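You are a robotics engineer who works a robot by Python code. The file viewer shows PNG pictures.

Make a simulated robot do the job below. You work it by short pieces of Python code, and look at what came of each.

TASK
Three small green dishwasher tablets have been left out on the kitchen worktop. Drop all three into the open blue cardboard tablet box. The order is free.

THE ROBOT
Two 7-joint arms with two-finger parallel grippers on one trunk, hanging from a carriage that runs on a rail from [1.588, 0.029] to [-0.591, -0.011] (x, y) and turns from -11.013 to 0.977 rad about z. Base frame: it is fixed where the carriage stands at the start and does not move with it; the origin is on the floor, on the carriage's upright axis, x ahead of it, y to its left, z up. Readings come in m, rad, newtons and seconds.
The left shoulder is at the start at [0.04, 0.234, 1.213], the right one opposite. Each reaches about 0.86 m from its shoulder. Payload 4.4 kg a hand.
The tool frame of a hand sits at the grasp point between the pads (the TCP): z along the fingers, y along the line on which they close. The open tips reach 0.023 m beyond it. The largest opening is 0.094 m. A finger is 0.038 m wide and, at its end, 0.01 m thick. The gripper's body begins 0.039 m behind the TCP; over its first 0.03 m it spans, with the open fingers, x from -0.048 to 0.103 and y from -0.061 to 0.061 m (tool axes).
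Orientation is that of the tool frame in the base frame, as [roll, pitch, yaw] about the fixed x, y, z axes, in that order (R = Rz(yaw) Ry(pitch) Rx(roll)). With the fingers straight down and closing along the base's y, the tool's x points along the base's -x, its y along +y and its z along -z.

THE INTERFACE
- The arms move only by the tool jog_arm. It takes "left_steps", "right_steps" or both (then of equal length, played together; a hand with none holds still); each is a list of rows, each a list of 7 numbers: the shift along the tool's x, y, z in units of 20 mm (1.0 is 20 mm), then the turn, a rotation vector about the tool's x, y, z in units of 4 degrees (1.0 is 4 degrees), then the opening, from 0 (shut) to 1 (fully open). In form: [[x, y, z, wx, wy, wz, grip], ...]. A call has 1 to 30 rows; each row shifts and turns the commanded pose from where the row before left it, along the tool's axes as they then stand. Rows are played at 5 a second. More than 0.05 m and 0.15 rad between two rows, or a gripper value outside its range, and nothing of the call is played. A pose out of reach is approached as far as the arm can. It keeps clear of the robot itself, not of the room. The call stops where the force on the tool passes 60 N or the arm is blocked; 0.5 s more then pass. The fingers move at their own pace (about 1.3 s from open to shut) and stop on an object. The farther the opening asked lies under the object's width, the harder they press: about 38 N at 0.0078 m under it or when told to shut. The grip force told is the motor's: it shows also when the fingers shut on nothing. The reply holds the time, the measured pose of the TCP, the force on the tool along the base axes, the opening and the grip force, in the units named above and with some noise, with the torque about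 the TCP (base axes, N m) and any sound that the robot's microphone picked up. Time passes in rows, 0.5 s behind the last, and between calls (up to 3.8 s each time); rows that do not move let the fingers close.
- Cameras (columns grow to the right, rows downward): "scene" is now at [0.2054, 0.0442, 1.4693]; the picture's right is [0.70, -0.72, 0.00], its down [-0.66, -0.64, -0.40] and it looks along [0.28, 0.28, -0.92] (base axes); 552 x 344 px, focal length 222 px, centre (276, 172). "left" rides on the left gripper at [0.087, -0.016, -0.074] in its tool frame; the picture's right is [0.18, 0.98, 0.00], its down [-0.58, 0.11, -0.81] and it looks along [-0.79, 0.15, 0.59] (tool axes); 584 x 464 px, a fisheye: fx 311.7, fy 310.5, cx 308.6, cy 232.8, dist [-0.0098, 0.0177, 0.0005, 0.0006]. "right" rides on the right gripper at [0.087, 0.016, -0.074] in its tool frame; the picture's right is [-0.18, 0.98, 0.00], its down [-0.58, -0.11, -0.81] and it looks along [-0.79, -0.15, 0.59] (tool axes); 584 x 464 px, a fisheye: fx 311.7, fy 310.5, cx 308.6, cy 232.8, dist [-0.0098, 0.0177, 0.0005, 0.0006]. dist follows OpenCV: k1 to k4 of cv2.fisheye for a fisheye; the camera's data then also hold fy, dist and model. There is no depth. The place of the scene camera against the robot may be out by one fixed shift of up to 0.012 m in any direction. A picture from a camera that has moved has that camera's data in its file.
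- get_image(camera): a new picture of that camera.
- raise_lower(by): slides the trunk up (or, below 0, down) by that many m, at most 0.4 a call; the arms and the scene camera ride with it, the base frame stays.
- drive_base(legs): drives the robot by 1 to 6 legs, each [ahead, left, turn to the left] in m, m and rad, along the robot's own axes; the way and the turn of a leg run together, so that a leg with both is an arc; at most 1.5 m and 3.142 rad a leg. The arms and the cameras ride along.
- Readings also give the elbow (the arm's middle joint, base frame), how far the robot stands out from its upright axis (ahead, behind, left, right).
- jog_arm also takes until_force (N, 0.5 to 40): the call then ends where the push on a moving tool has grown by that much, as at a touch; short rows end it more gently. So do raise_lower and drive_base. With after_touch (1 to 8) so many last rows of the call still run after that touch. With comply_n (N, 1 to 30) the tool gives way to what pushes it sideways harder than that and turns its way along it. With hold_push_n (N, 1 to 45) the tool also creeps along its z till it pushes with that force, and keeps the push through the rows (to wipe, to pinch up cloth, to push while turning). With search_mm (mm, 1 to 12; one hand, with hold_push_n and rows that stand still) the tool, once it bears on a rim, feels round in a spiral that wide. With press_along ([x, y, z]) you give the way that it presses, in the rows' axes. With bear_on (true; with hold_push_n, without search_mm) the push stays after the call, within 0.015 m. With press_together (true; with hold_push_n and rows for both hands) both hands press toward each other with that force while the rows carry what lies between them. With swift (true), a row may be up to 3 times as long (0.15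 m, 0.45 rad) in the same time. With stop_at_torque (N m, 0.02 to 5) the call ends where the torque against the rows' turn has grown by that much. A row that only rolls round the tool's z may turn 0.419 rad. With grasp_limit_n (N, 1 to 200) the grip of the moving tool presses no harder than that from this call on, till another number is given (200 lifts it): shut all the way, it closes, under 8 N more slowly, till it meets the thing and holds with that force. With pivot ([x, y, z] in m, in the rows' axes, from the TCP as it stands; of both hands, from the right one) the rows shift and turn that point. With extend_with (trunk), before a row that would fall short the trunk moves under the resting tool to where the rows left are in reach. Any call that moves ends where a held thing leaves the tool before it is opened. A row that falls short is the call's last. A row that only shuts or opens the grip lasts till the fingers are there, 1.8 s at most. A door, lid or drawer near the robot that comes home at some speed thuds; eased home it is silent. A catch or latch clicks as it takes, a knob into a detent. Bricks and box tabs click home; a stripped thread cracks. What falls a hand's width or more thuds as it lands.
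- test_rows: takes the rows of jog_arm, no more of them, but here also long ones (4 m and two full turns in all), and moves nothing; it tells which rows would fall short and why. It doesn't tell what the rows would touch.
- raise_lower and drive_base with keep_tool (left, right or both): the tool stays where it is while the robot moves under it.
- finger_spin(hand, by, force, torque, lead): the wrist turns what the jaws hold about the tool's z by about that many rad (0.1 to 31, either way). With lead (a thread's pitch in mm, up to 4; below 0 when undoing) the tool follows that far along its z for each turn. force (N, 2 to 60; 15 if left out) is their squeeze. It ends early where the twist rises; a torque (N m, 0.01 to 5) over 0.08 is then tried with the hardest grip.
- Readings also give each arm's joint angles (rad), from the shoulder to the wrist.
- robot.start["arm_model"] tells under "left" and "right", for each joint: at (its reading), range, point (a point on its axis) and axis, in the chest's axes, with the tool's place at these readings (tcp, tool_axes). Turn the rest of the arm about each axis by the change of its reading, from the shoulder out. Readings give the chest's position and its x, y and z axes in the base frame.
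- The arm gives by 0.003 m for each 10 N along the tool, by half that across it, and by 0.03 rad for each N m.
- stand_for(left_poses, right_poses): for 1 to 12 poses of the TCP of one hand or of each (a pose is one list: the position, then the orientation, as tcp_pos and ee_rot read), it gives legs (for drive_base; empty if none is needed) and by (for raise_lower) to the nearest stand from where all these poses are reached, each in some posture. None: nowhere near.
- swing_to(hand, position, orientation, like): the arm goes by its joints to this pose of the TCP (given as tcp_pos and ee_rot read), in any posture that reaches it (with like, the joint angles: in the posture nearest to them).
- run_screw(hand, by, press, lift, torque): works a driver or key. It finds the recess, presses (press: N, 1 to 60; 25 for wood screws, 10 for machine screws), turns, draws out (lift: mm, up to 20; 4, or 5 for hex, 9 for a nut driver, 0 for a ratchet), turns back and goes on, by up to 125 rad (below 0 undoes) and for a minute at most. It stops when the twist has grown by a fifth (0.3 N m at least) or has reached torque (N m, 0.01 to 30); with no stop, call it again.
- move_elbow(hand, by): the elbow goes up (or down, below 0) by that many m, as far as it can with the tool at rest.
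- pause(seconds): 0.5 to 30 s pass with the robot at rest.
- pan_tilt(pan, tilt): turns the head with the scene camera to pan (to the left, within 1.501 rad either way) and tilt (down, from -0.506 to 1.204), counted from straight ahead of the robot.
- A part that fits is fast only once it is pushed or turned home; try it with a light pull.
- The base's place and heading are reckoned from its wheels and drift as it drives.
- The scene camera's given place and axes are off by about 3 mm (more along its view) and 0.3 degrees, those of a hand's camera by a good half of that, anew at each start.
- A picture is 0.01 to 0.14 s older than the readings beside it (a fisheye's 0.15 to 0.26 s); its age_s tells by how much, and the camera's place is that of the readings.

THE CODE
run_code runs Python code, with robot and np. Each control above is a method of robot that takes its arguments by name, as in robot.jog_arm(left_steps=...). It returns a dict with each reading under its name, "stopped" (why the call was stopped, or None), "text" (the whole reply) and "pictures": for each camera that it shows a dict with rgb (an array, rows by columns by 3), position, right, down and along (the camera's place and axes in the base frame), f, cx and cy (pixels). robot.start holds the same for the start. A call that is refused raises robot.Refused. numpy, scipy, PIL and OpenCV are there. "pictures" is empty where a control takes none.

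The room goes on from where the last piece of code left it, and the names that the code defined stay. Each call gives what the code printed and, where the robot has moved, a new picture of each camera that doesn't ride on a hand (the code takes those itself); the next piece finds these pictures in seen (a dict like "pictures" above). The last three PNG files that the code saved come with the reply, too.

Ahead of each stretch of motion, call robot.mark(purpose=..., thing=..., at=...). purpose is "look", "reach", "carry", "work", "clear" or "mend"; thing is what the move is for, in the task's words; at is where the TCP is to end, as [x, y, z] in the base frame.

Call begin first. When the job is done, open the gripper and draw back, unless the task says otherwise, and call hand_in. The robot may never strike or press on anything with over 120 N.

Request:
begin()

```text
The code runs in /workdir/runs/start0.
t: 0.0
left_tcp_pos: [0.4567, 0.4238, 1.3822]
left_ee_rot: [-3.141, -0.001, -3.141]
left_contact_force: [0.1, 0.4, 0.1]
left_ft_torque: [0.0, -0.01, 0.01]
left_width: 0.0939
left_finger_force: 0.0
left_joint angles: [2.505, 0.981, -1.979, 1.457, 2.03, -2.011, 0.473]
left_elbow: [0.1879, 0.5306, 1.3928]
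right_tcp_pos: [0.4461, -0.04, 1.4058]
right_ee_rot: [3.141, 0.0, -3.14]
right_contact_force: [-0.1, 0.8, 0.8]
right_ft_torque: [-0.04, 0.02, 0.0]
right_width: 0.0941
right_finger_force: 0.1
right_joint angles: [2.135, 0.288, -1.33, 1.412, -1.051, 2.011, -1.829]
right_elbow: [0.3479, -0.3128, 1.4152]
trunk travel left (down, up): [-0.35, 0.42]
robot x, y, heading: [-0.0013, -0.0001, 0.002]
stands out: [0.511, 0.094, 0.605, 0.387]
chest position: [-0.0, -0.0002, 1.2122]
chest axes: [[1.0, 0.0, 0.0], [0.0, 1.0, 0.0], [0.0, 0.0, 1.0]]
head pan, tilt: [0.771, 1.164]
at 0 s; pictures: scene
```

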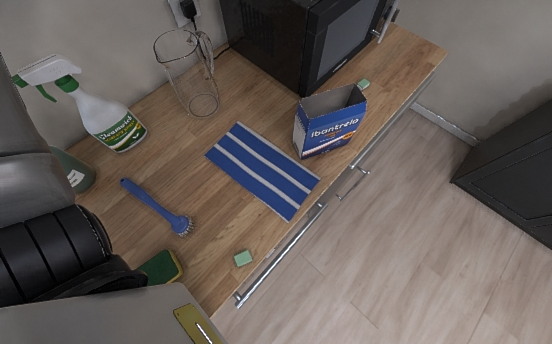

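```python
from PIL import Image
import cv2, json
print(robot.start.keys())
for k,v in robot.start.items():
    if k not in ('pictures','text'): print(k, v)
P={}
for c in ['scene','left','right']:
    r=robot.get_image(camera=c)
    p=r['pictures'][c]; P[c]=p
    print(c,{k:v for k,v in p.items() if k!='rgb'})
    im=Image.fromarray(p['rgb'])
    im.resize((im.width*2,im.height*2),Image.LANCZOS).save(f'{c}0.png')
```

```text
dict_keys(['stopped', 'text', 't', 'left_tcp_pos', 'left_ee_rot', 'left_contact_force', 'left_ft_torque', 'left_width', 'left_finger_force', 'left_joint angles', 'left_elbow', 'right_tcp_pos', 'right_ee_rot', 'right_contact_force', 'right_ft_torque', 'right_width', 'right_finger_force', 'right_joint angles', 'right_elbow', 'trunk travel left (down, up)', 'robot x, y, heading', 'stands out', 'chest position', 'chest axes', 'head pan, tilt', 'pictures', 'arm_model'])
stopped None
t 0.0
left_tcp_pos [0.4567, 0.4238, 1.3822]
left_ee_rot [-3.141, -0.001, -3.141]
left_contact_force [0.1, 0.4, 0.1]
left_ft_torque [0.0, -0.01, 0.01]
left_width 0.0939
left_finger_force 0.0
left_joint angles [2.505, 0.981, -1.979, 1.457, 2.03, -2.011, 0.473]
left_elbow [0.1879, 0.5306, 1.3928]
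right_tcp_pos [0.4461, -0.04, 1.4058]
right_ee_rot [3.141, 0.0, -3.14]
right_contact_force [-0.1, 0.8, 0.8]
right_ft_torque [-0.04, 0.02, 0.0]
right_width 0.0941
right_finger_force 0.1
right_joint angles [2.135, 0.288, -1.33, 1.412, -1.051, 2.011, -1.829]
right_elbow [0.3479, -0.3128, 1.4152]
trunk travel left (down, up) [-0.35, 0.42]
robot x, y, heading [-0.0013, -0.0001, 0.002]
stands out [0.511, 0.094, 0.605, 0.387]
chest position [-0.0, -0.0002, 1.2122]
chest axes [[1.0, 0.0, 0.0], [0.0, 1.0, 0.0], [0.0, 0.0, 1.0]]
head pan, tilt [0.771, 1.164]
arm_model {'left': {'at': [2.50507, 0.98157, -1.9799, 1.457, 2.03017, -2.0101, 0.47281], 'range': [[-1.15192, 2.96706], [-0.40143, 2.56563], [-2.56563, 2.56563], [0.03491, 2.51327], [-2.86234, 2.86234], [-2.00713, 2.00713], [-3.00197, 3.00197]], 'point': [[0.04, 0.1614, 0.0], [0.04, 0.2344, 0.0], [0.0771, 0.3278, 0.0502], [0.1879, 0.5298, 0.1792], [0.2793, 0.5145, 0.236], [0.4577, 0.4232, 0.3301], [0.4577, 0.4232, 0.2751]], 'axis': [[0.0, -1.0, 0.0], [-0.8042, 0.0, 0.5944], [-0.3303, -0.8314, -0.4469], [0.5412, 0.2211, -0.8113], [-0.8058, 0.4122, -0.4252], [-0.4555, -0.8902, 0.0001], [0.0001, 0.0001, 1.0]], 'slides': [False, False, False, False, False, False, False], 'tcp': [0.4577, 0.4232, 0.1681], 'tool_axes': [[-1.0, 0.0001, 0.0001], [0.0001, 1.0, -0.0001], [-0.0001, -0.0001, -1.0]]}, 'right': {'at': [2.13367, 0.28746, -1.32977, 1.41215, -1.05034, 2.00992, -1.8298], 'range': [[-1.15192, 2.96706], [-0.40143, 2.56563], [-2.56563, 2.56563], [0.03491, 2.51327], [-2.86234, 2.86234], [-2.00713, 2.00713], [-3.00197, 3.00197]], 'point': [[0.04, -0.1614, 0.0], [0.04, -0.2343, 0.0], [0.1311, -0.2662, 0.0575], [0.347, -0.3114, 0.2026], [0.3957, -0.2336, 0.2609], [0.4471, -0.04, 0.3551], [0.4471, -0.04, 0.3001]], 'axis': [[0.0, -1.0, 0.0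], [0.5336, 0.0, -0.8457], [0.811, -0.2835, 0.5117], [-0.5755, -0.2289, 0.7851], [0.2322, 0.8748, 0.4252], [-0.9665, 0.2566, -0.0001], [0.0002, 0.0, -1.0]], 'slides': [False, False, False, False, False, False, False], 'tcp': [0.4472, -0.04, 0.1931], 'tool_axes': [[-1.0, 0.0006, -0.0002], [0.0006, 1.0, 0.0], [0.0002, 0.0, -1.0]]}}
scene {'position': array([0.2054, 0.0442, 1.4693]), 'right': array([ 0.6967, -0.7174,  0.    ]), 'down': array([-0.6587, -0.6397, -0.3962]), 'along': array([ 0.2842,  0.276 , -0.9182]), 'f': 222.2, 'cx': 276.0, 'cy': 172.0, 'age_s': 0.049}
left {'position': array([0.371 , 0.4055, 1.4575]), 'right': array([-1.844e-01,  9.828e-01,  6.000e-04]), 'down': array([0.581 , 0.1084, 0.8068]), 'along': array([ 0.7928,  0.1491, -0.591 ]), 'f': 311.7, 'cx': 308.6, 'cy': 232.8, 'fy': 310.5, 'dist': array([-0.0098,  0.0177,  0.0005,  0.0006]), 'model': 'fisheye', 'age_s': 0.238}
right {'position': array([ 0.3601, -0.0249,  1.4804]), 'right': array([1.862e-01, 9.825e-01, 2.000e-04]), 'down': array([ 0.5817, -0.1105,  0.8059]), 'along': array([ 0.7918, -0.1499, -0.5921]), 'f': 311.7, 'cx': 308.6, 'cy': 232.8, 'fy': 310.5, 'dist': array([-0.0098,  0.0177,  0.0005,  0.0006]), 'model': 'fisheye', 'age_s': 0.219}
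at 0 s; pictures: scene0.png, left0.png, right0.png
```

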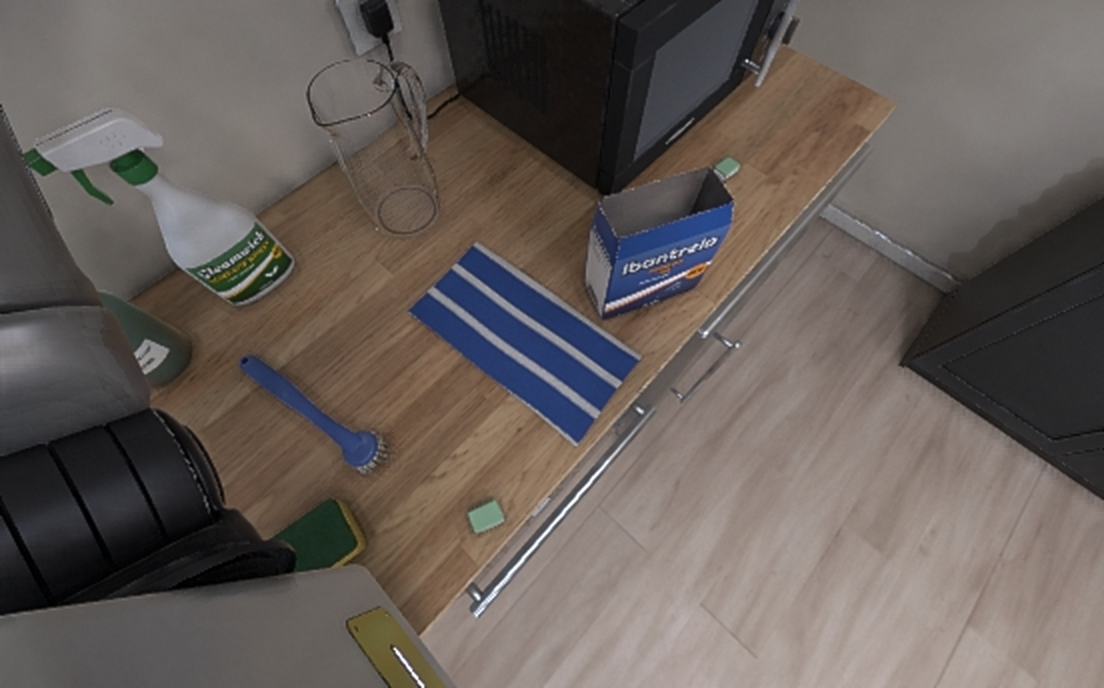

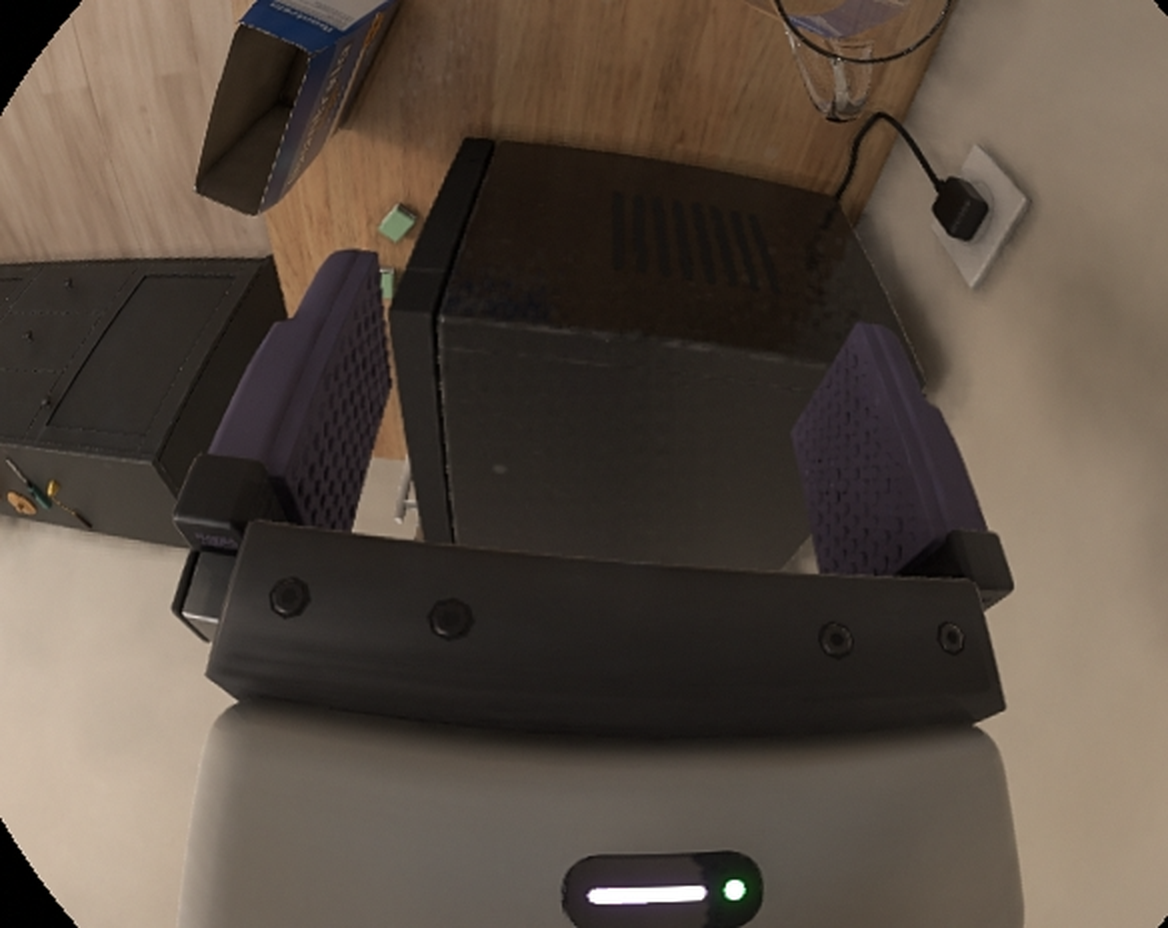

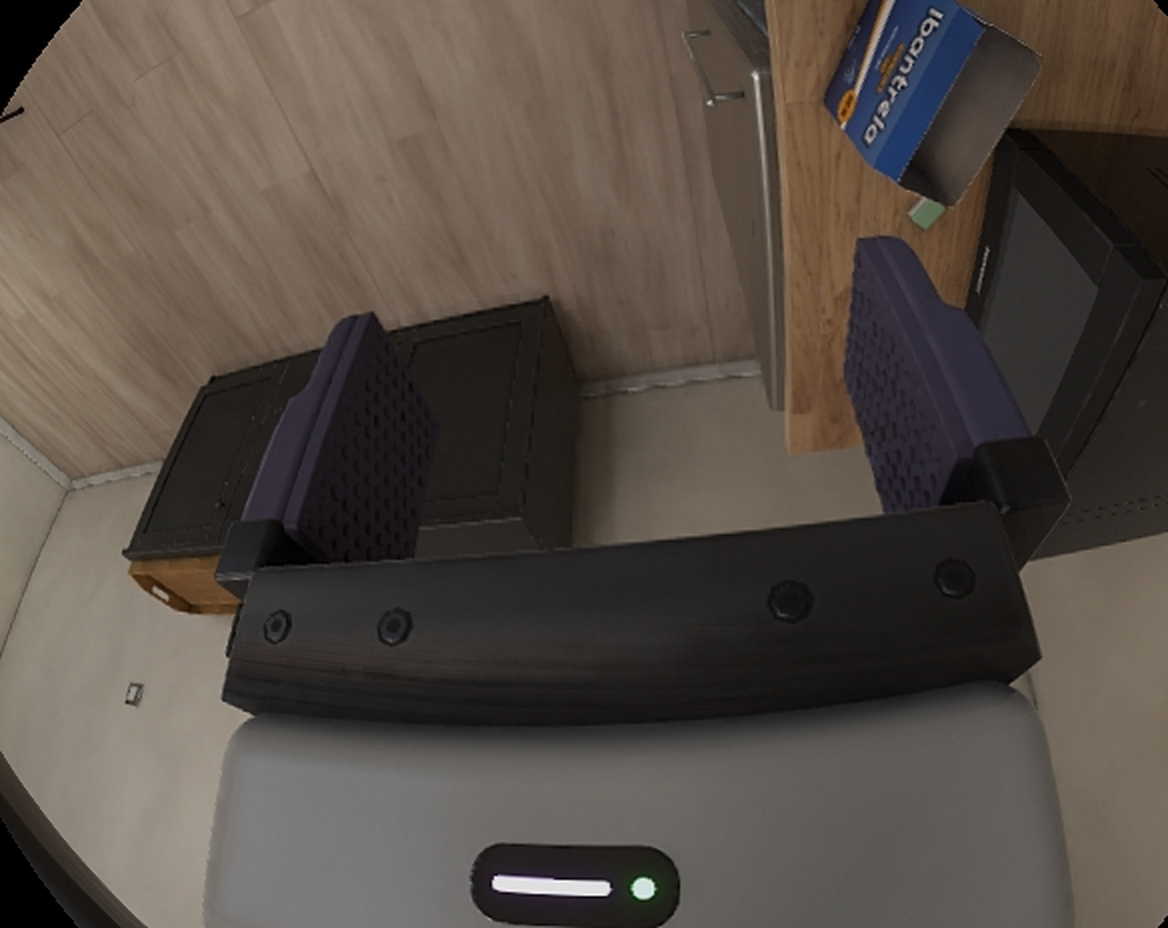

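```python
from scipy.spatial.transform import Rotation as Rot
def ray(p,u,v):
    if p.get('model')=='fisheye':
        K=np.array([[p['f'],0,p['cx']],[0,p['fy'],p['cy']],[0,0,1.]])
        xd=(u-p['cx'])/p['f']; yd=(v-p['cy'])/p['fy']
        td=np.hypot(xd,yd); t=td; k=p['dist']
        for _ in range(20):
            t=td/(1+k[0]*t**2+k[1]*t**4+k[2]*t**6+k[3]*t**8)
        s=np.sin(t)/max(td,1e-9)
        d=np.array([xd*s,yd*s,np.cos(t)])
    else:
        d=np.array([(u-p['cx'])/p['f'],(v-p['cy'])/p['f'],1.])
    w=d[0]*np.array(p['right'])+d[1]*np.array(p['down'])+d[2]*np.array(p['along'])
    return np.array(p['position']),w/np.linalg.norm(w)
def onz(p,u,v,z):
    o,d=ray(p,u,v); return o+d*(z-o[2])/d[2]
def proj(p,X):
    X=np.asarray(X,float)-np.array(p['position'])
    x,y,z=X@np.array(p['right']),X@np.array(p['down']),X@np.array(p['along'])
    if p.get('model')=='fisheye':
        r=np.hypot(x,y); t=np.arctan2(r,z); k=p['dist']
        td=t*(1+k[0]*t**2+k[1]*t**4+k[2]*t**6+k[3]*t**8)
        return np.array([p['cx']+p['f']*td*x/r,p['cy']+p['fy']*td*y/r])
    return np.array([p['cx']+p['f']*x/z,p['cy']+p['f']*y/z])
def tri(*obs):
    A=np.zeros((3,3));b=np.zeros(3);R=[]
    for p,u,v in obs:
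        o,d=ray(p,u,v);M=np.eye(3)-np.outer(d,d);A+=M;b+=M@o;R.append((o,M))
    X=np.linalg.solve(A,b)
    return X,[float(np.linalg.norm(M@(X-o))) for o,M in R]
from PIL import ImageDraw
def crop(p,box,s,name,pts=None,gain=1.0,grid=10):
    a=np.clip(p['rgb'].astype(float)*gain,0,255).astype(np.uint8)
    im=Image.fromarray(a).crop(box)
    im=im.resize((im.width*s,im.height*s),Image.BICUBIC)
    d=ImageDraw.Draw(im)
    for u in range((box[0]//grid+1)*grid,box[2],grid):
        x=(u-box[0]+.5)*s; d.line([(x,0),(x,6)],fill=(255,255,0)); d.text((x+2,6),str(u),fill=(255,255,0))
    for v in range((box[1]//grid+1)*grid,box[3],grid):
        y=(v-box[1]+.5)*s; d.line([(0,y),(6,y)],fill=(255,255,0)); d.text((8,y-5),str(v),fill=(255,255,0))
    if pts is not None:
        for q in pts:
            x=(q[0]-box[0]+.5)*s;y=(q[1]-box[1]+.5)*s
            d.ellipse([x-2,y-2,x+2,y+2],outline=(255,0,0))
    im.save(name)
crop(P['scene'],(280,60,390,170),9,'a.png',gain=1.3)
crop(P['left'],(85,0,245,160),6,'b.png',gain=1.4)
crop(P['right'],(400,0,540,130),7,'c.png',gain=1.4)
```

```text
at 0 s; pictures: a.png, b.png, c.png
```

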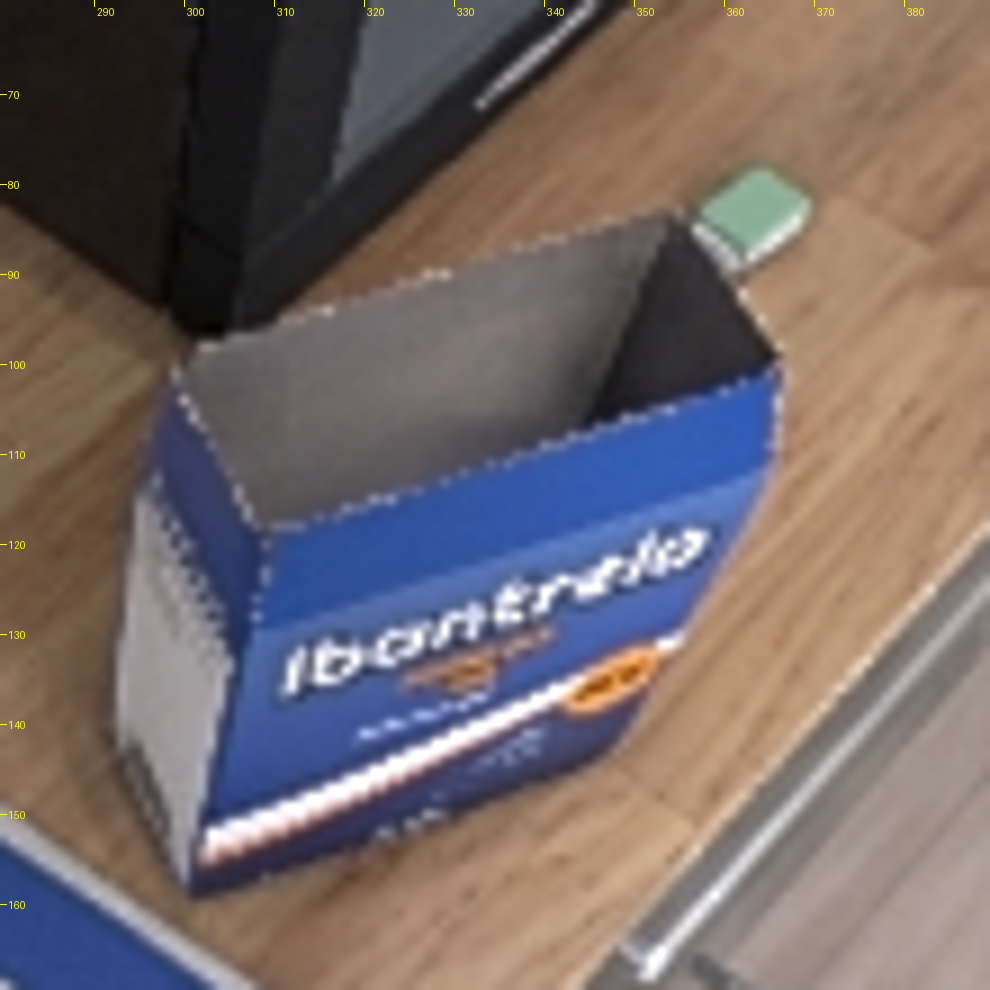

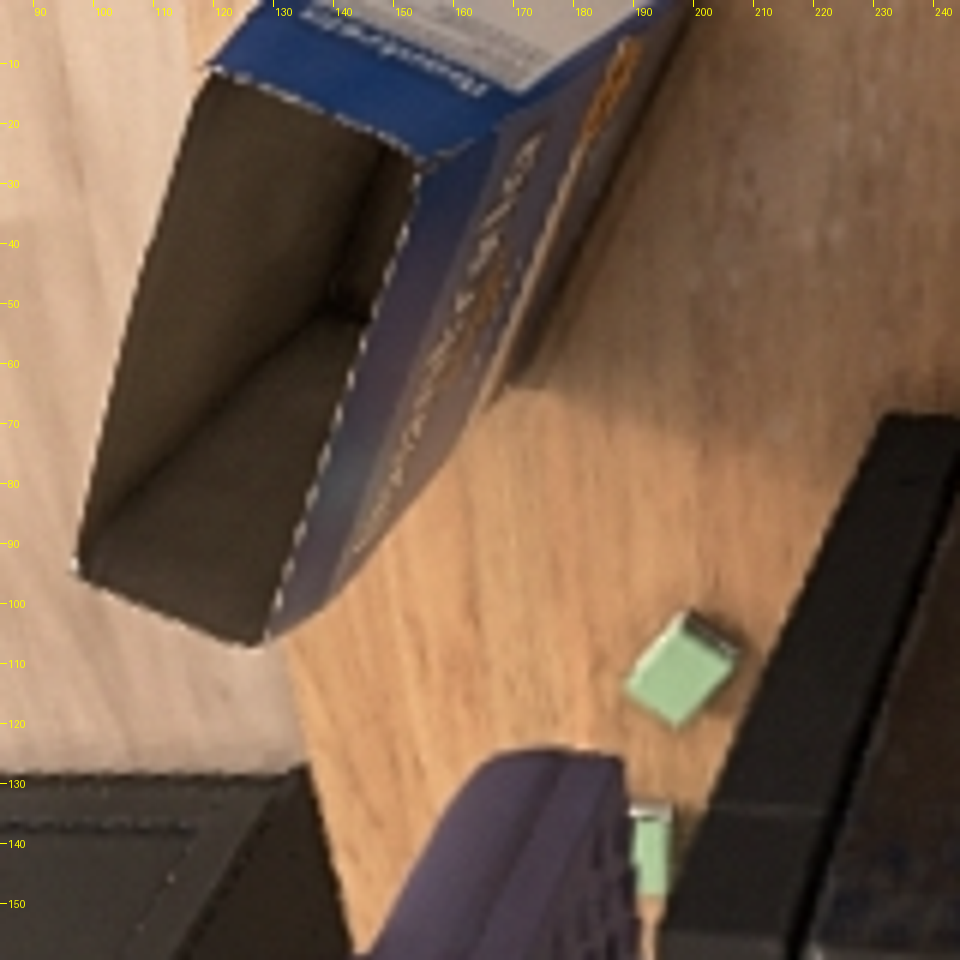

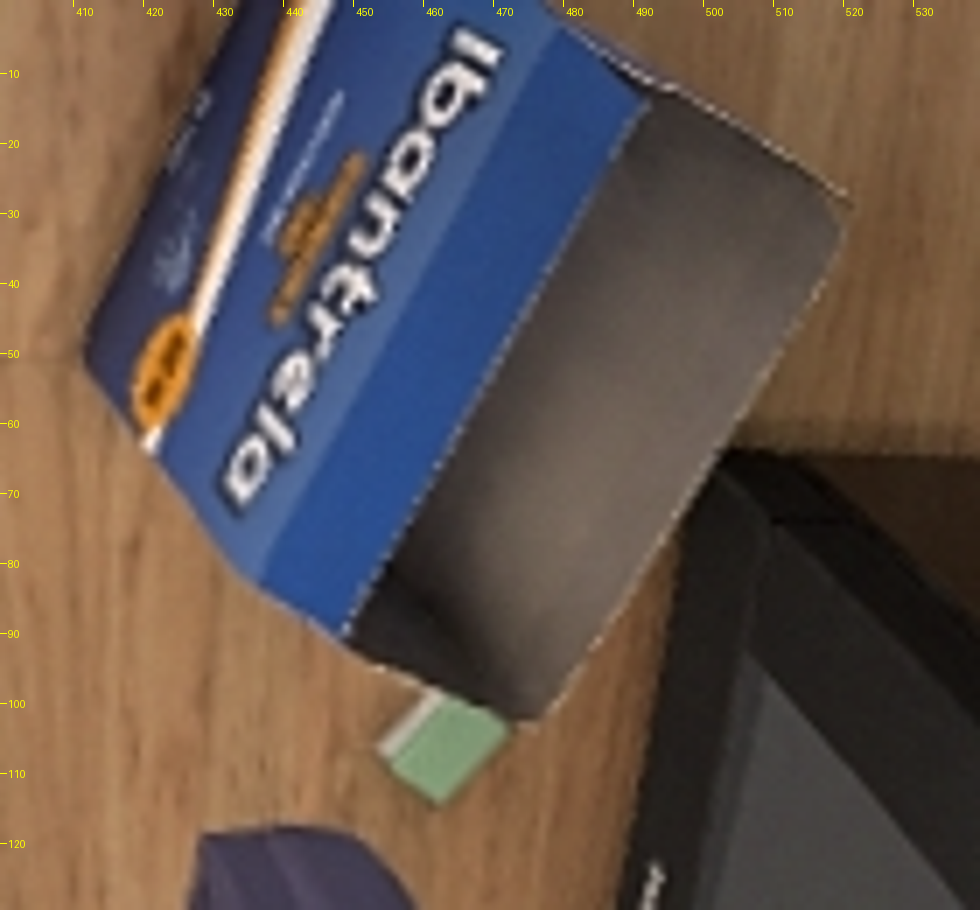

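```python
S,L,Rr=P['scene'],P['left'],P['right']
np.set_printoptions(precision=4,suppress=True)
cs={'A':((309,118),(119,10.5),(493,13)),'B':((299,99),(155,26.5),(521,29)),'C':((354,83),(128,107),(475.5,103)),'D':((366,100),(96.5,94.5),(448,91))}
for k,(s,l,r) in cs.items():
    print(k,tri((S,*s),(L,*l),(Rr,*r)),tri((L,*l),(Rr,*r)))
print('T2',tri((L,197.5,112),(Rr,463,106.5)))
print('T2 corner',tri((L,197,120.5),(Rr,462.5,114.5)))
print('T3',tri((S,363,83),(L,192,142)))
print('box bottom D',tri((S,348,143),(Rr,411.5,50)))
print('mw corner bottom',tri((S,305,96.5),(L,232,68.5),(Rr,503,64)))
crop(S,(220,230,270,280),16,'a.png',gain=1.2,grid=5)
crop(S,(200,0,460,130),4,'b.png',gain=2.2,grid=20)
crop(L,(170,50,480,300),4,'c.png',gain=2.2,grid=20)
```

```text
A (array([0.4612, 0.194 , 1.0896]), [0.002379543306856251, 0.0019165514943341082, 0.0005444862105587018]) (array([0.462 , 0.1935, 1.0909]), [0.0005655983217471832, 0.0005655983217471238])
B (array([0.4831, 0.2419, 1.0898]), [0.0018801050593523193, 0.0031860592074989982, 0.0015354206434251335]) (array([0.4838, 0.2412, 1.0904]), [0.0022961706624527295, 0.002296170662452886])
C (array([0.6066, 0.1851, 1.0878]), [0.0021344220774976376, 0.002841539285613233, 0.0007278148657624604]) (array([0.6069, 0.1849, 1.0892]), [0.0017307224797001794, 0.0017307224797001037])
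D (array([0.5828, 0.1363, 1.0901]), [0.002272574247499587, 0.0031541916818098497, 0.0009707818562827317]) (array([0.5833, 0.1358, 1.0913]), [0.0020018224769172118, 0.0020018224769170127])
T2 (array([0.7184, 0.2438, 0.9243]), [0.0019257325535151036, 0.0019257325535151511])
T2 corner (array([0.7366, 0.2432, 0.9288]), [0.0019984707642038166, 0.001998470764203987])
T3 (array([0.8028, 0.2261, 0.9192]), [0.00203502812846613, 0.002035028128466313])
box bottom D (array([0.58  , 0.1246, 0.9252]), [0.000662861124469848, 0.0006628611244699057])
mw corner bottom (array([0.6077, 0.314 , 0.9412]), [0.0013136887987699384, 0.0014198389462753685, 0.0024767931415860898])
at 0 s; pictures: a.png, b.png, c.png
```

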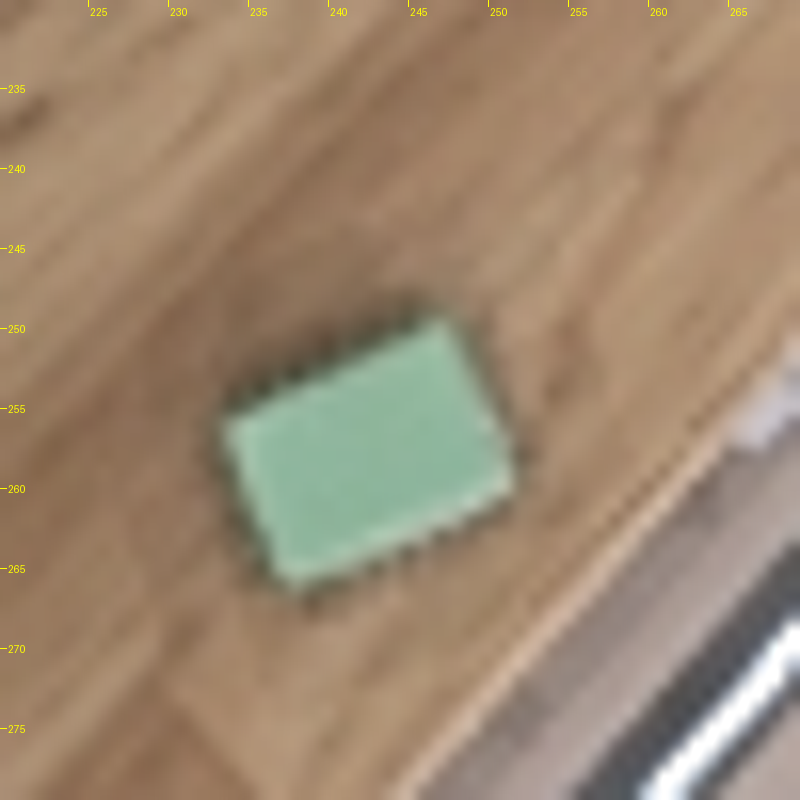

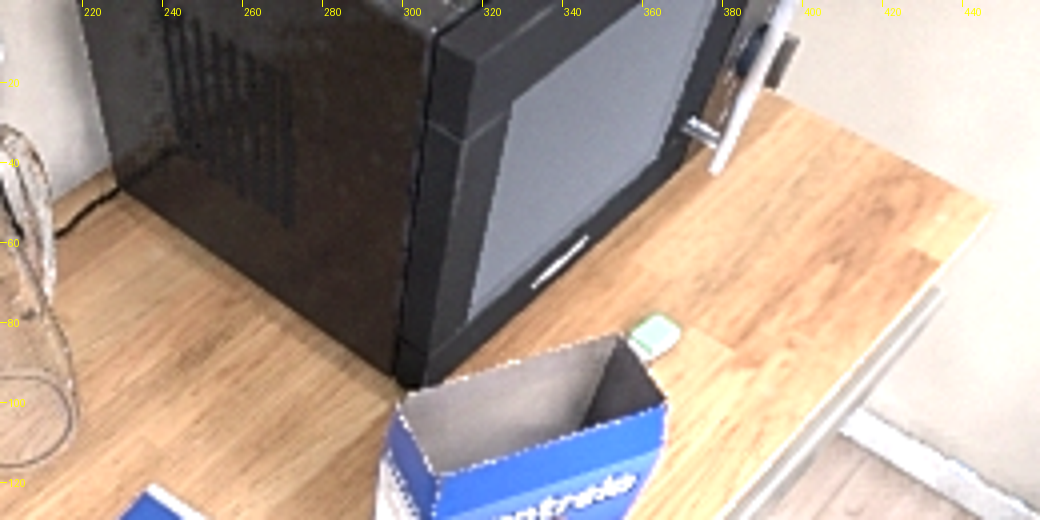

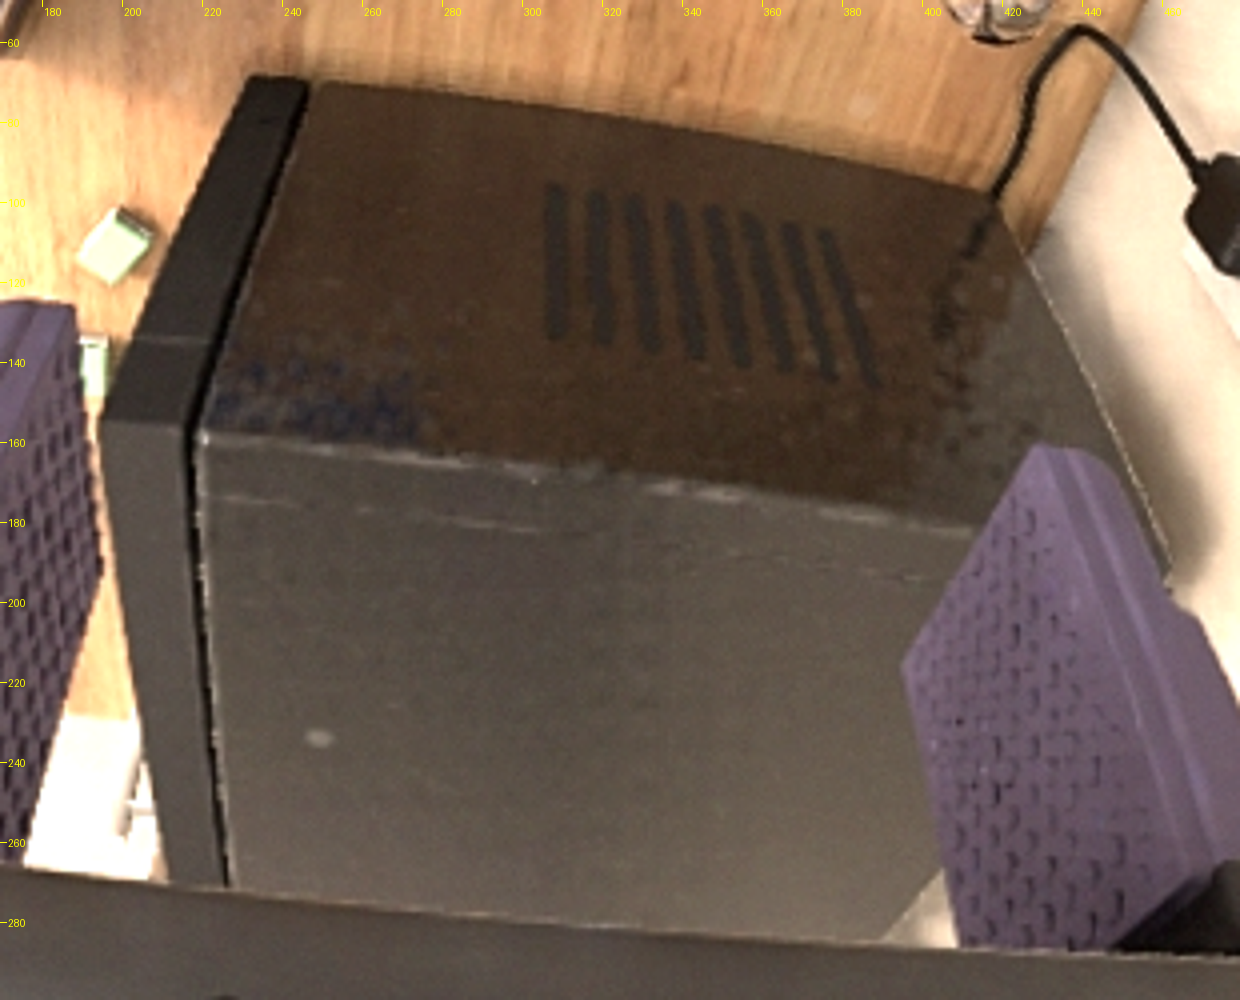

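```python
print('worktop far front corner',tri((S,447,52),(Rr,395,227)))
print('mw top corner',tri((S,318,14),(L,195,155),(Rr,563,135)))
print('mw side bottom',tri((S,298,93),(L,249,70)))
print('mw back bottom',tri((S,229,47),(L,418,98)))
for z in (0.91,0.925):
    print(z)
    for n,(u,v) in {'T1':(242.5,257.8),'c1':(233.3,256),'c2':(247.3,249),'c3':(252,260),'c4':(237.6,266.5),'edge1':(245,279),'edge2':(265,256),'edge3':(345,168),'far':(447,52),'brush':(183,224),'sponge':(175,262),'jug':(203,105),'spray':(125,135),'wall1':(165,82),'wall2':(70,147),'mwfront':(370,46),'handle':(379,42)}.items():
        print(n,onz(S,u,v,z))
def topview(p,z,xr,yr,res,name,gain=1.2):
    xs=np.arange(xr[0],xr[1],res);ys=np.arange(yr[1],yr[0],-res)
    X,Y=np.meshgrid(xs,ys)
    W=np.stack([X,Y,np.full_like(X,z)],-1)-np.array(p['position'])
    x,y,zz=W@np.array(p['right']),W@np.array(p['down']),W@np.array(p['along'])
    if p.get('model')=='fisheye':
        r=np.hypot(x,y)+1e-12; t=np.arctan2(r,zz); k=p['dist']
        td=t*(1+k[0]*t**2+k[1]*t**4+k[2]*t**6+k[3]*t**8)
        u=p['cx']+p['f']*td*x/r; v=p['cy']+p['fy']*td*y/r
    else:
        u=p['cx']+p['f']*x/zz; v=p['cy']+p['f']*y/zz
    a=cv2.remap(p['rgb'],u.astype(np.float32),v.astype(np.float32),cv2.INTER_CUBIC)
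    im=Image.fromarray(np.clip(a*gain,0,255).astype(np.uint8)); d=ImageDraw.Draw(im)
    step=0.1 if xr[1]-xr[0]>0.4 else (0.02 if xr[1]-xr[0]>0.11 else 0.01)
    for gx in np.arange(np.ceil(xr[0]/step)*step,xr[1],step):
        px=(gx-xr[0])/res; d.line([(px,0),(px,10)],fill=(255,255,0)); d.text((px+2,10),f'{gx:.2f}',fill=(255,255,0))
        for gy in np.arange(np.ceil(yr[0]/step)*step,yr[1],step):
            py=(yr[1]-gy)/res; d.ellipse([px-1,py-1,px+1,py+1],fill=(255,255,0))
    for gy in np.arange(np.ceil(yr[0]/step)*step,yr[1],step):
        py=(yr[1]-gy)/res; d.text((2,py-5),f'{gy:.2f}',fill=(255,255,0))
    if name: im.save(name)
    return im
topview(S,0.915,(-0.2,1.3),(-0.2,0.8),0.00125,'a.png')
topview(L,0.925,(0.55,0.94),(0.08,0.36),0.0005,'b.png')
topview(Rr,0.925,(0.55,0.94),(0.08,0.36),0.0005,'c.png')
```

```text
worktop far front corner (array([1.1536, 0.1004, 0.9019]), [0.0004040584990840555, 0.0004040584990839247])
mw top corner (array([0.6156, 0.3138, 1.1711]), [0.006955895146695676, 0.005047707747309925, 0.009077625611216389])
mw side bottom (array([0.6133, 0.3438, 0.9305]), [0.0006435878735621854, 0.0006435878735620652])
mw back bottom (array([0.6116, 0.6726, 0.9144]), [0.0011835060301741756, 0.0011835060301742494])
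0.91
T1 [0.1661 0.1158 0.91  ]
c1 [0.1537 0.1343 0.91  ]
c2 [0.1874 0.1221 0.91  ]
c3 [0.1784 0.0963 0.91  ]
c4 [0.1455 0.11   0.91  ]
edge1 [0.1397 0.0785 0.91  ]
edge2 [0.2058 0.0807 0.91  ]
edge3 [0.52   0.0839 0.91  ]
far [1.1395 0.0993 0.91  ]
brush [0.116  0.2802 0.91  ]
sponge [0.0502 0.222  0.91  ]
jug [0.3832 0.5376 0.91  ]
spray [0.1532 0.6152 0.91  ]
wall1 [0.3552 0.7037 0.91  ]
wall2 [0.0213 0.6928 0.91  ]
mwfront [0.9735 0.3146 0.91  ]
handle [1.0141 0.3031 0.91  ]
0.925
T1 [0.1672 0.1139 0.925 ]
c1 [0.1551 0.1319 0.925 ]
c2 [0.1878 0.12   0.925 ]
c3 [0.1791 0.0949 0.925 ]
c4 [0.1471 0.1083 0.925 ]
edge1 [0.1415 0.0776 0.925 ]
edge2 [0.2058 0.0797 0.925 ]
edge3 [0.5115 0.0829 0.925 ]
far [1.1144 0.0978 0.925 ]
brush [0.1184 0.2739 0.925 ]
sponge [0.0544 0.2173 0.925 ]
jug [0.3784 0.5243 0.925 ]
spray [0.1546 0.5999 0.925 ]
wall1 [0.3512 0.686  0.925 ]
wall2 [0.0262 0.6754 0.925 ]
mwfront [0.9529 0.3073 0.925 ]
handle [0.9925 0.2961 0.925 ]
at 0 s; pictures: a.png, b.png, c.png
```

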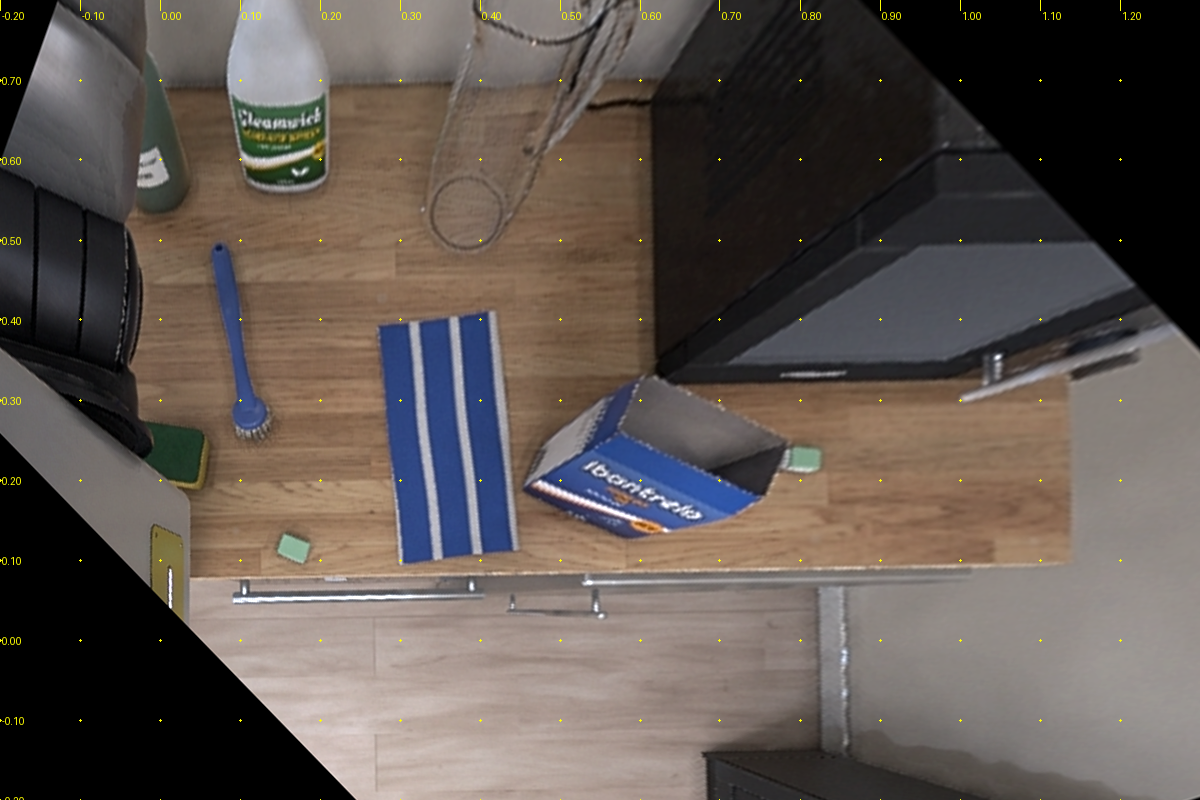

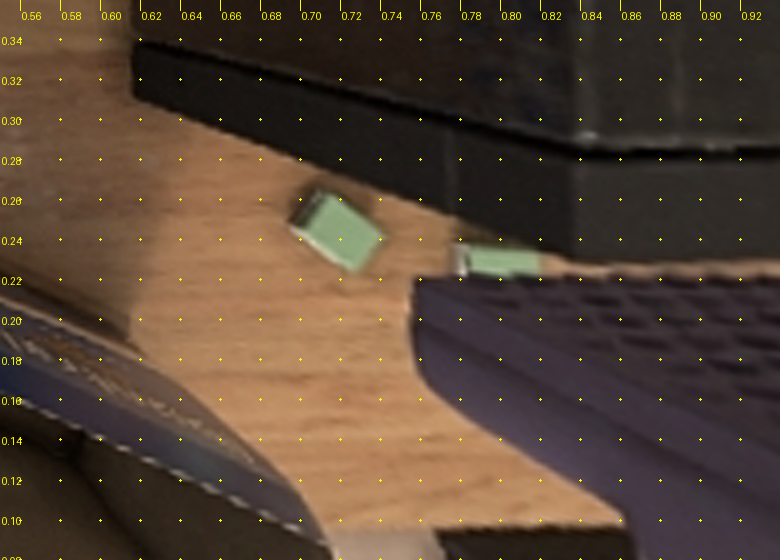

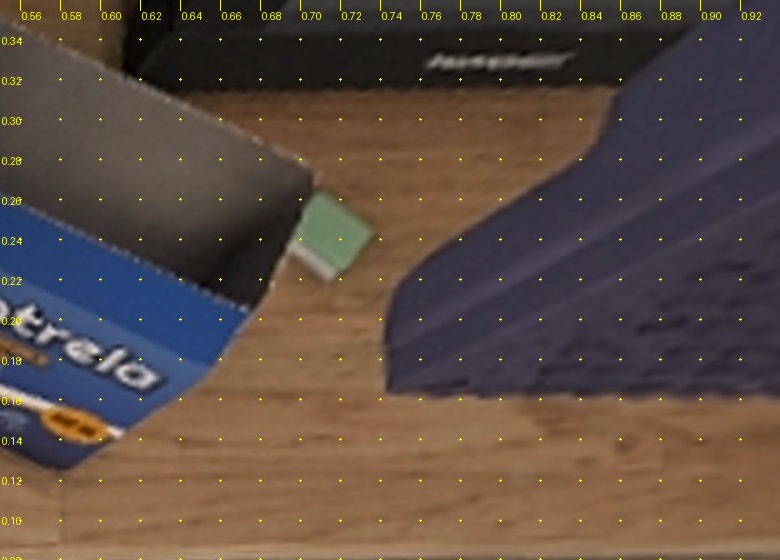

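```python
from scipy.spatial.transform import Slerp
def Rtool(xdir_deg,lean_deg=0,roll_deg=0):
    # tool z down, tool x heading xdir; lean>0: the wrist leans toward tool +x
    a=np.radians(xdir_deg)
    x=np.array([np.cos(a),np.sin(a),0]);z=np.array([0,0,-1.]);y=np.cross(z,x)
    R=np.stack([x,y,z],1)
    return R@Rot.from_rotvec([0,-np.radians(lean_deg),0]).as_matrix()@Rot.from_rotvec([np.radians(roll_deg),0,0]).as_matrix()
def eul(R): return Rot.from_matrix(R).as_euler('xyz')
def pose6(p,R): return [float(v) for v in list(p)+list(eul(R))]
def cur(r,h): return np.array(r[h+'_tcp_pos']),Rot.from_euler('xyz',r[h+'_ee_rot']).as_matrix()
def to_rows(p0,R0,poses):
    rows=[]
    for p,R,g in poses:
        d=R0.T@(np.array(p)-p0)/0.02
        w=Rot.from_matrix(R0.T@R).as_rotvec()/np.radians(4)
        rows.append([float(v) for v in (*d,*w,g)]); p0,R0=np.array(p),R
    return rows
print(Rtool(-90,20))
st=robot.start
p0,R0=cur(st,'right')
T1=np.array([0.167,0.114,0.936]);T2=np.array([0.718,0.244,0.936]);T3=np.array([0.80,0.226,0.936]);BX=np.array([0.533,0.189,1.12])
for lean in (0,20):
    R1=Rtool(-110,lean)
    rows=to_rows(p0,R0,[((0.30,0.03,1.12),Rtool(-130,lean),1),(T1+[0,0,0.08],R1,0.7),(T1,R1,0.7)])
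    print(robot.test_rows(right_steps=rows)['text'])
    print('T1',robot.stand_for(right_poses=[pose6(T1,R1)])['text'])
    print('T1+box',robot.stand_for(right_poses=[pose6(T1,R1),pose6(BX,Rtool(-115.5,lean))])['text'])
    print('T2,T3,box',robot.stand_for(right_poses=[pose6(T2,Rtool(-115,lean)),pose6(T3,Rtool(-90,lean)),pose6(BX,Rtool(-115.5,lean))])['text'])
    print('all',robot.stand_for(right_poses=[pose6(T1,R1),pose6(T2,Rtool(-115,lean)),pose6(T3,Rtool(-90,lean)),pose6(BX,Rtool(-115.5,lean))])['text'])
```

```text
[[ 0.     -1.     -0.    ]
 [-0.9397 -0.      0.342 ]
 [-0.342   0.     -0.9397]]
every row is in reach
T1 legs: []
by: 0.0
T1+box legs: [[0.057, 0.0011, 0.0], [0.0, 0.0, 0.262]]
by: 0.0
T2,T3,box legs: [[0.3749, 0.0069, 0.0], [0.0, 0.0, 0.262]]
by: 0.0
all legs: [[0.3749, 0.0069, 0.0], [0.0, 0.0, 0.262]]
by: 0.0
every row is in reach
T1 legs: []
by: 0.0
T1+box legs: [[0.0, 0.0, 0.262]]
by: 0.0
T2,T3,box legs: [[0.3137, 0.0058, 0.0], [0.0, 0.0, 0.262]]
by: 0.0
all legs: [[0.3137, 0.0058, 0.0], [0.0, 0.0, 0.262]]
by: 0.0
at 0 s; pictures: scene
```

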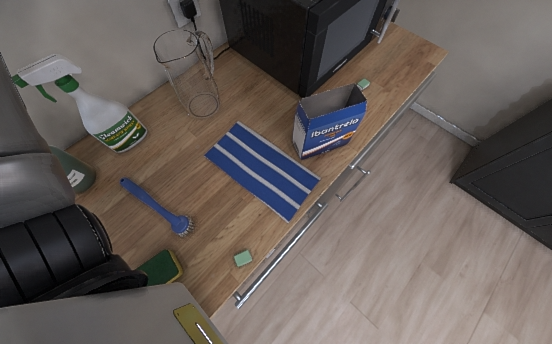

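```python
from scipy.optimize import least_squares
from math import comb
AM=robot.start['arm_model']
def fk(h,q):
    m=AM[h];R=np.eye(3);t=np.zeros(3);pts=[]
    for a,pt,q0,qi in zip(m['axis'],m['point'],m['at'],q):
        a=np.array(a);pt=np.array(pt);pts.append(R@pt+t)
        Ri=Rot.from_rotvec(a/np.linalg.norm(a)*(qi-q0)).as_matrix()
        t=R@(pt-Ri@pt)+t;R=R@Ri
    return R@np.array(m['tcp'])+t,R@np.array(m['tool_axes']).T,np.array(pts)
def ik(h,p,R,q0,chest=(0,0,1.2122),head=0,w=0.01):
    Rc=Rot.from_euler('z',head).as_matrix();pc=Rc.T@(np.array(p)-chest);Rl=Rc.T@R
    lo,hi=np.array(AM[h]['range']).T
    def f(q):
        a,B,_=fk(h,q);return np.r_[(a-pc)*3,Rot.from_matrix(B.T@Rl).as_rotvec(),w*(q-q0)]
    s=least_squares(f,np.clip(q0,lo+1e-3,hi-1e-3),bounds=(lo,hi))
    return s.x,np.linalg.norm(s.fun[:6]),fk(h,s.x)[2]@Rc.T+chest
def bez(C,s):
    n=len(C)-1;return sum(comb(n,i)*s**i*(1-s)**(n-i)*np.array(c,float) for i,c in enumerate(C))
def path(C,R0,R1,g0,g1,vmax=0.04,wmax=0.12,rot=(0,1),grip=(0,1),nmin=3):
    ss=np.linspace(0,1,400);PP=np.array([bez(C,s) for s in ss])
    al=np.r_[0,np.cumsum(np.linalg.norm(np.diff(PP,axis=0),axis=1))];Ln=al[-1]
    sl=Slerp([0,1],Rot.from_matrix([R0,R1]))
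    sm=lambda x:(lambda y:y*y*(3-2*y))(np.clip(x,0,1))
    def prof(t,a=0.25):
        v=1/(1-a)
        return v*t*t/(2*a) if t<a else (1-v*(1-t)**2/(2*a) if t>1-a else v*(t-a/2))
    for n in range(nmin,61):
        out=[]
        for i in range(1,n+1):
            f=prof(i/n);p=bez(C,np.interp(f*Ln,al,ss))
            out.append((p,sl(float(np.clip((f-rot[0])/(rot[1]-rot[0]),0,1) if rot==(0,1) else sm((f-rot[0])/(rot[1]-rot[0])))).as_matrix(),float(g0+(g1-g0)*np.clip((f-grip[0])/(grip[1]-grip[0]),0,1))))
        rr=np.array(to_rows(np.array(C[0],float),R0,out))
        if np.linalg.norm(rr[:,:3],axis=1).max()*0.02<=vmax and np.linalg.norm(rr[:,3:6],axis=1).max()*np.radians(4)<=wmax: break
    return out
p0,R0=cur(st,'right')
R1=Rtool(-110,0)
way=path([p0,(0.42,-0.02,1.16),(0.19,0.105,1.14),(0.167,0.114,1.005)],R0,R1,1,0.66,rot=(0,0.85))
rows=to_rows(p0,R0,way);print(len(rows))
print(robot.test_rows(right_steps=rows)['text'])
q=np.array(st['right_joint angles'])
for p,R,g in way[::2]+[(T1,R1,0)]:
    q,e,pts=ik('right',p,R,q);print(p,q.round(2),round(e,4),pts[3])
for ch,hd in (((0.36,0.007,1.36),0),((0.36,0.007,1.36),0.26),((0.33,0.007,1.33),0.26)):
    print(ch,hd);qq=q.copy()
    for p,R in ((BX,Rtool(-115.5,0)),(T2,Rtool(-115,20)),(T3,Rtool(-90,20))):
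        qq,e,pts=ik('right',p,R,qq,ch,hd);print(p,qq.round(2),round(e,4),pts[3])
```

```text
24
every row is in reach
[ 0.4458 -0.0398  1.4034] [ 2.13  0.29 -1.33  1.42 -1.05  2.01 -1.83] 0.0 [ 0.3473 -0.3125  1.4139]
[ 0.4432 -0.0379  1.384 ] [ 2.1   0.31 -1.33  1.48 -1.06  1.97 -1.8 ] 0.0 [ 0.3516 -0.3183  1.4047]
[ 0.4348 -0.0325  1.3461] [ 2.05  0.33 -1.34  1.6  -1.08  1.91 -1.79] 0.0 [ 0.36   -0.3267  1.3862]
[ 0.4154 -0.0207  1.2946] [ 1.97  0.34 -1.35  1.76 -1.12  1.83 -1.83] 0.0 [ 0.3719 -0.3302  1.3601]
[ 0.3863 -0.004   1.2464] [ 1.9   0.32 -1.35  1.9  -1.17  1.76 -1.9 ] 0.0 [ 0.384  -0.3227  1.335 ]
[0.3504 0.0163 1.2045] [ 1.83  0.27 -1.36  2.02 -1.22  1.7  -1.99] 0.0 [ 0.3954 -0.3032  1.313 ]
[0.3101 0.0385 1.1678] [ 1.78  0.18 -1.39  2.11 -1.28  1.65 -2.07] 0.0 [ 0.4049 -0.2725  1.2938]
[0.2679 0.0615 1.1338] [ 1.73  0.08 -1.42  2.18 -1.35  1.61 -2.1 ] 0.0 [ 0.4103 -0.2323  1.2766]
[0.2262 0.0839 1.099 ] [ 1.69 -0.04 -1.49  2.21 -1.43  1.56 -2.08] 0.0 [ 0.4098 -0.1867  1.2589]
[0.1904 0.1026 1.0598] [ 1.64 -0.16 -1.57  2.22 -1.52  1.52 -1.98] 0.0 [ 0.4041 -0.1445  1.2373]
[0.1726 0.1115 1.0262] [ 1.59 -0.22 -1.66  2.22 -1.61  1.49 -1.93] 0.0 [ 0.3989 -0.1228  1.2172]
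[0.1674 0.1138 1.0074] [ 1.57 -0.24 -1.71  2.21 -1.66  1.47 -1.91] 0.0 [ 0.3968 -0.1164  1.206 ]
[0.167 0.114 0.936] [ 1.46 -0.25 -1.89  2.16 -1.82  1.39 -1.92] 0.0 [ 0.3926 -0.1134  1.1641]
(0.36, 0.007, 1.36) 0
[0.533 0.189 1.12 ] [ 1.49 -0.37 -1.77  1.96 -1.71  1.45 -1.92] 0.0 [ 0.7364 -0.0633  1.3259]
[0.718 0.244 0.936] [ 1.24 -0.28 -2.06  1.38 -2.11  0.88 -2.34] 0.0002 [ 0.7289 -0.0979  1.2322]
[0.8   0.226 0.936] [ 1.46 -0.32 -2.32  1.26 -1.57  0.5  -3.  ] 0.0857 [ 0.7435 -0.0874  1.2992]
(0.36, 0.007, 1.36) 0.26
[0.533 0.189 1.12 ] [ 1.51 -0.19 -1.77  2.07 -1.72  1.44 -1.73] 0.0 [ 0.7813 -0.0183  1.3302]
[0.718 0.244 0.936] [ 1.29 -0.04 -2.07  1.57 -2.23  0.91 -2.08] 0.0001 [ 0.791  -0.0778  1.2428]
[0.8   0.226 0.936] [ 1.3   0.07 -2.01  1.39 -1.84  0.73 -2.98] 0.0003 [ 0.8049 -0.1152  1.2473]
(0.33, 0.007, 1.33) 0.26
[0.533 0.189 1.12 ] [ 1.56 -0.13 -1.71  2.07 -1.65  1.45 -1.81] 0.0 [ 0.7639 -0.0391  1.3222]
[0.718 0.244 0.936] [ 1.33  0.01 -2.    1.57 -2.15  0.93 -2.18] 0.0001 [ 0.771  -0.0922  1.2273]
[0.8   0.226 0.936] [ 1.51  0.   -2.23  1.39 -1.58  0.56 -3.  ] 0.0183 [ 0.7829 -0.0907  1.2869]
at 0 s; pictures: scene
```

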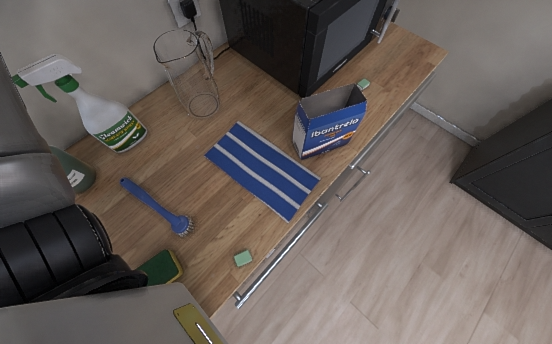

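```python
robot.mark(purpose="reach",thing="green dishwasher tablet (near one)",at=[0.167,0.114,0.936])
r=robot.jog_arm(right_steps=rows);print(r['text'])
def snap(c):
    return robot.get_image(camera=c)['pictures'][c]
def big(p,name,s=2,gain=1.2):
    im=Image.fromarray(np.clip(p['rgb']*gain,0,255).astype(np.uint8));im.resize((im.width*s,im.height*s),Image.LANCZOS).save(name)
H1=snap('right');S1=snap('scene');big(H1,'a.png');big(S1,'b.png')
```

```text
t: 5.5
left_tcp_pos: [0.4567, 0.4238, 1.3822]
left_ee_rot: [-3.141, -0.001, -3.141]
left_contact_force: [-0.7, 0.3, 0.8]
left_ft_torque: [0.02, -0.04, 0.0]
left_width: 0.0939
left_finger_force: 0.0
left_joint angles: [2.505, 0.983, -1.979, 1.457, 2.03, -2.009, 0.473]
left_elbow: [0.1879, 0.5306, 1.3928]
right_tcp_pos: [0.1682, 0.1148, 1.0052]
right_ee_rot: [3.137, 0.002, -1.925]
right_contact_force: [-0.4, 1.4, 0.1]
right_ft_torque: [-0.04, 0.01, -0.05]
right_width: 0.0621
right_finger_force: 0.0
right_joint angles: [1.768, -0.272, -1.798, 2.203, -1.58, 1.229, -1.902]
right_elbow: [0.3871, -0.1019, 1.2731]
right joints allow a turn about the tool's z of: [0.0, -1.047]
trunk travel left (down, up): [-0.35, 0.42]
robot x, y, heading: [-0.0013, -0.0001, 0.002]
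stands out: [0.511, 0.094, 0.605, 0.305]
chest position: [-0.0, -0.0002, 1.2124]
chest axes: [[1.0, 0.0, 0.0], [0.0, 1.0, 0.0], [0.0, 0.0, 1.0]]
head pan, tilt: [0.771, 1.164]
at 5 s; pictures: scene, a.png, b.png
```

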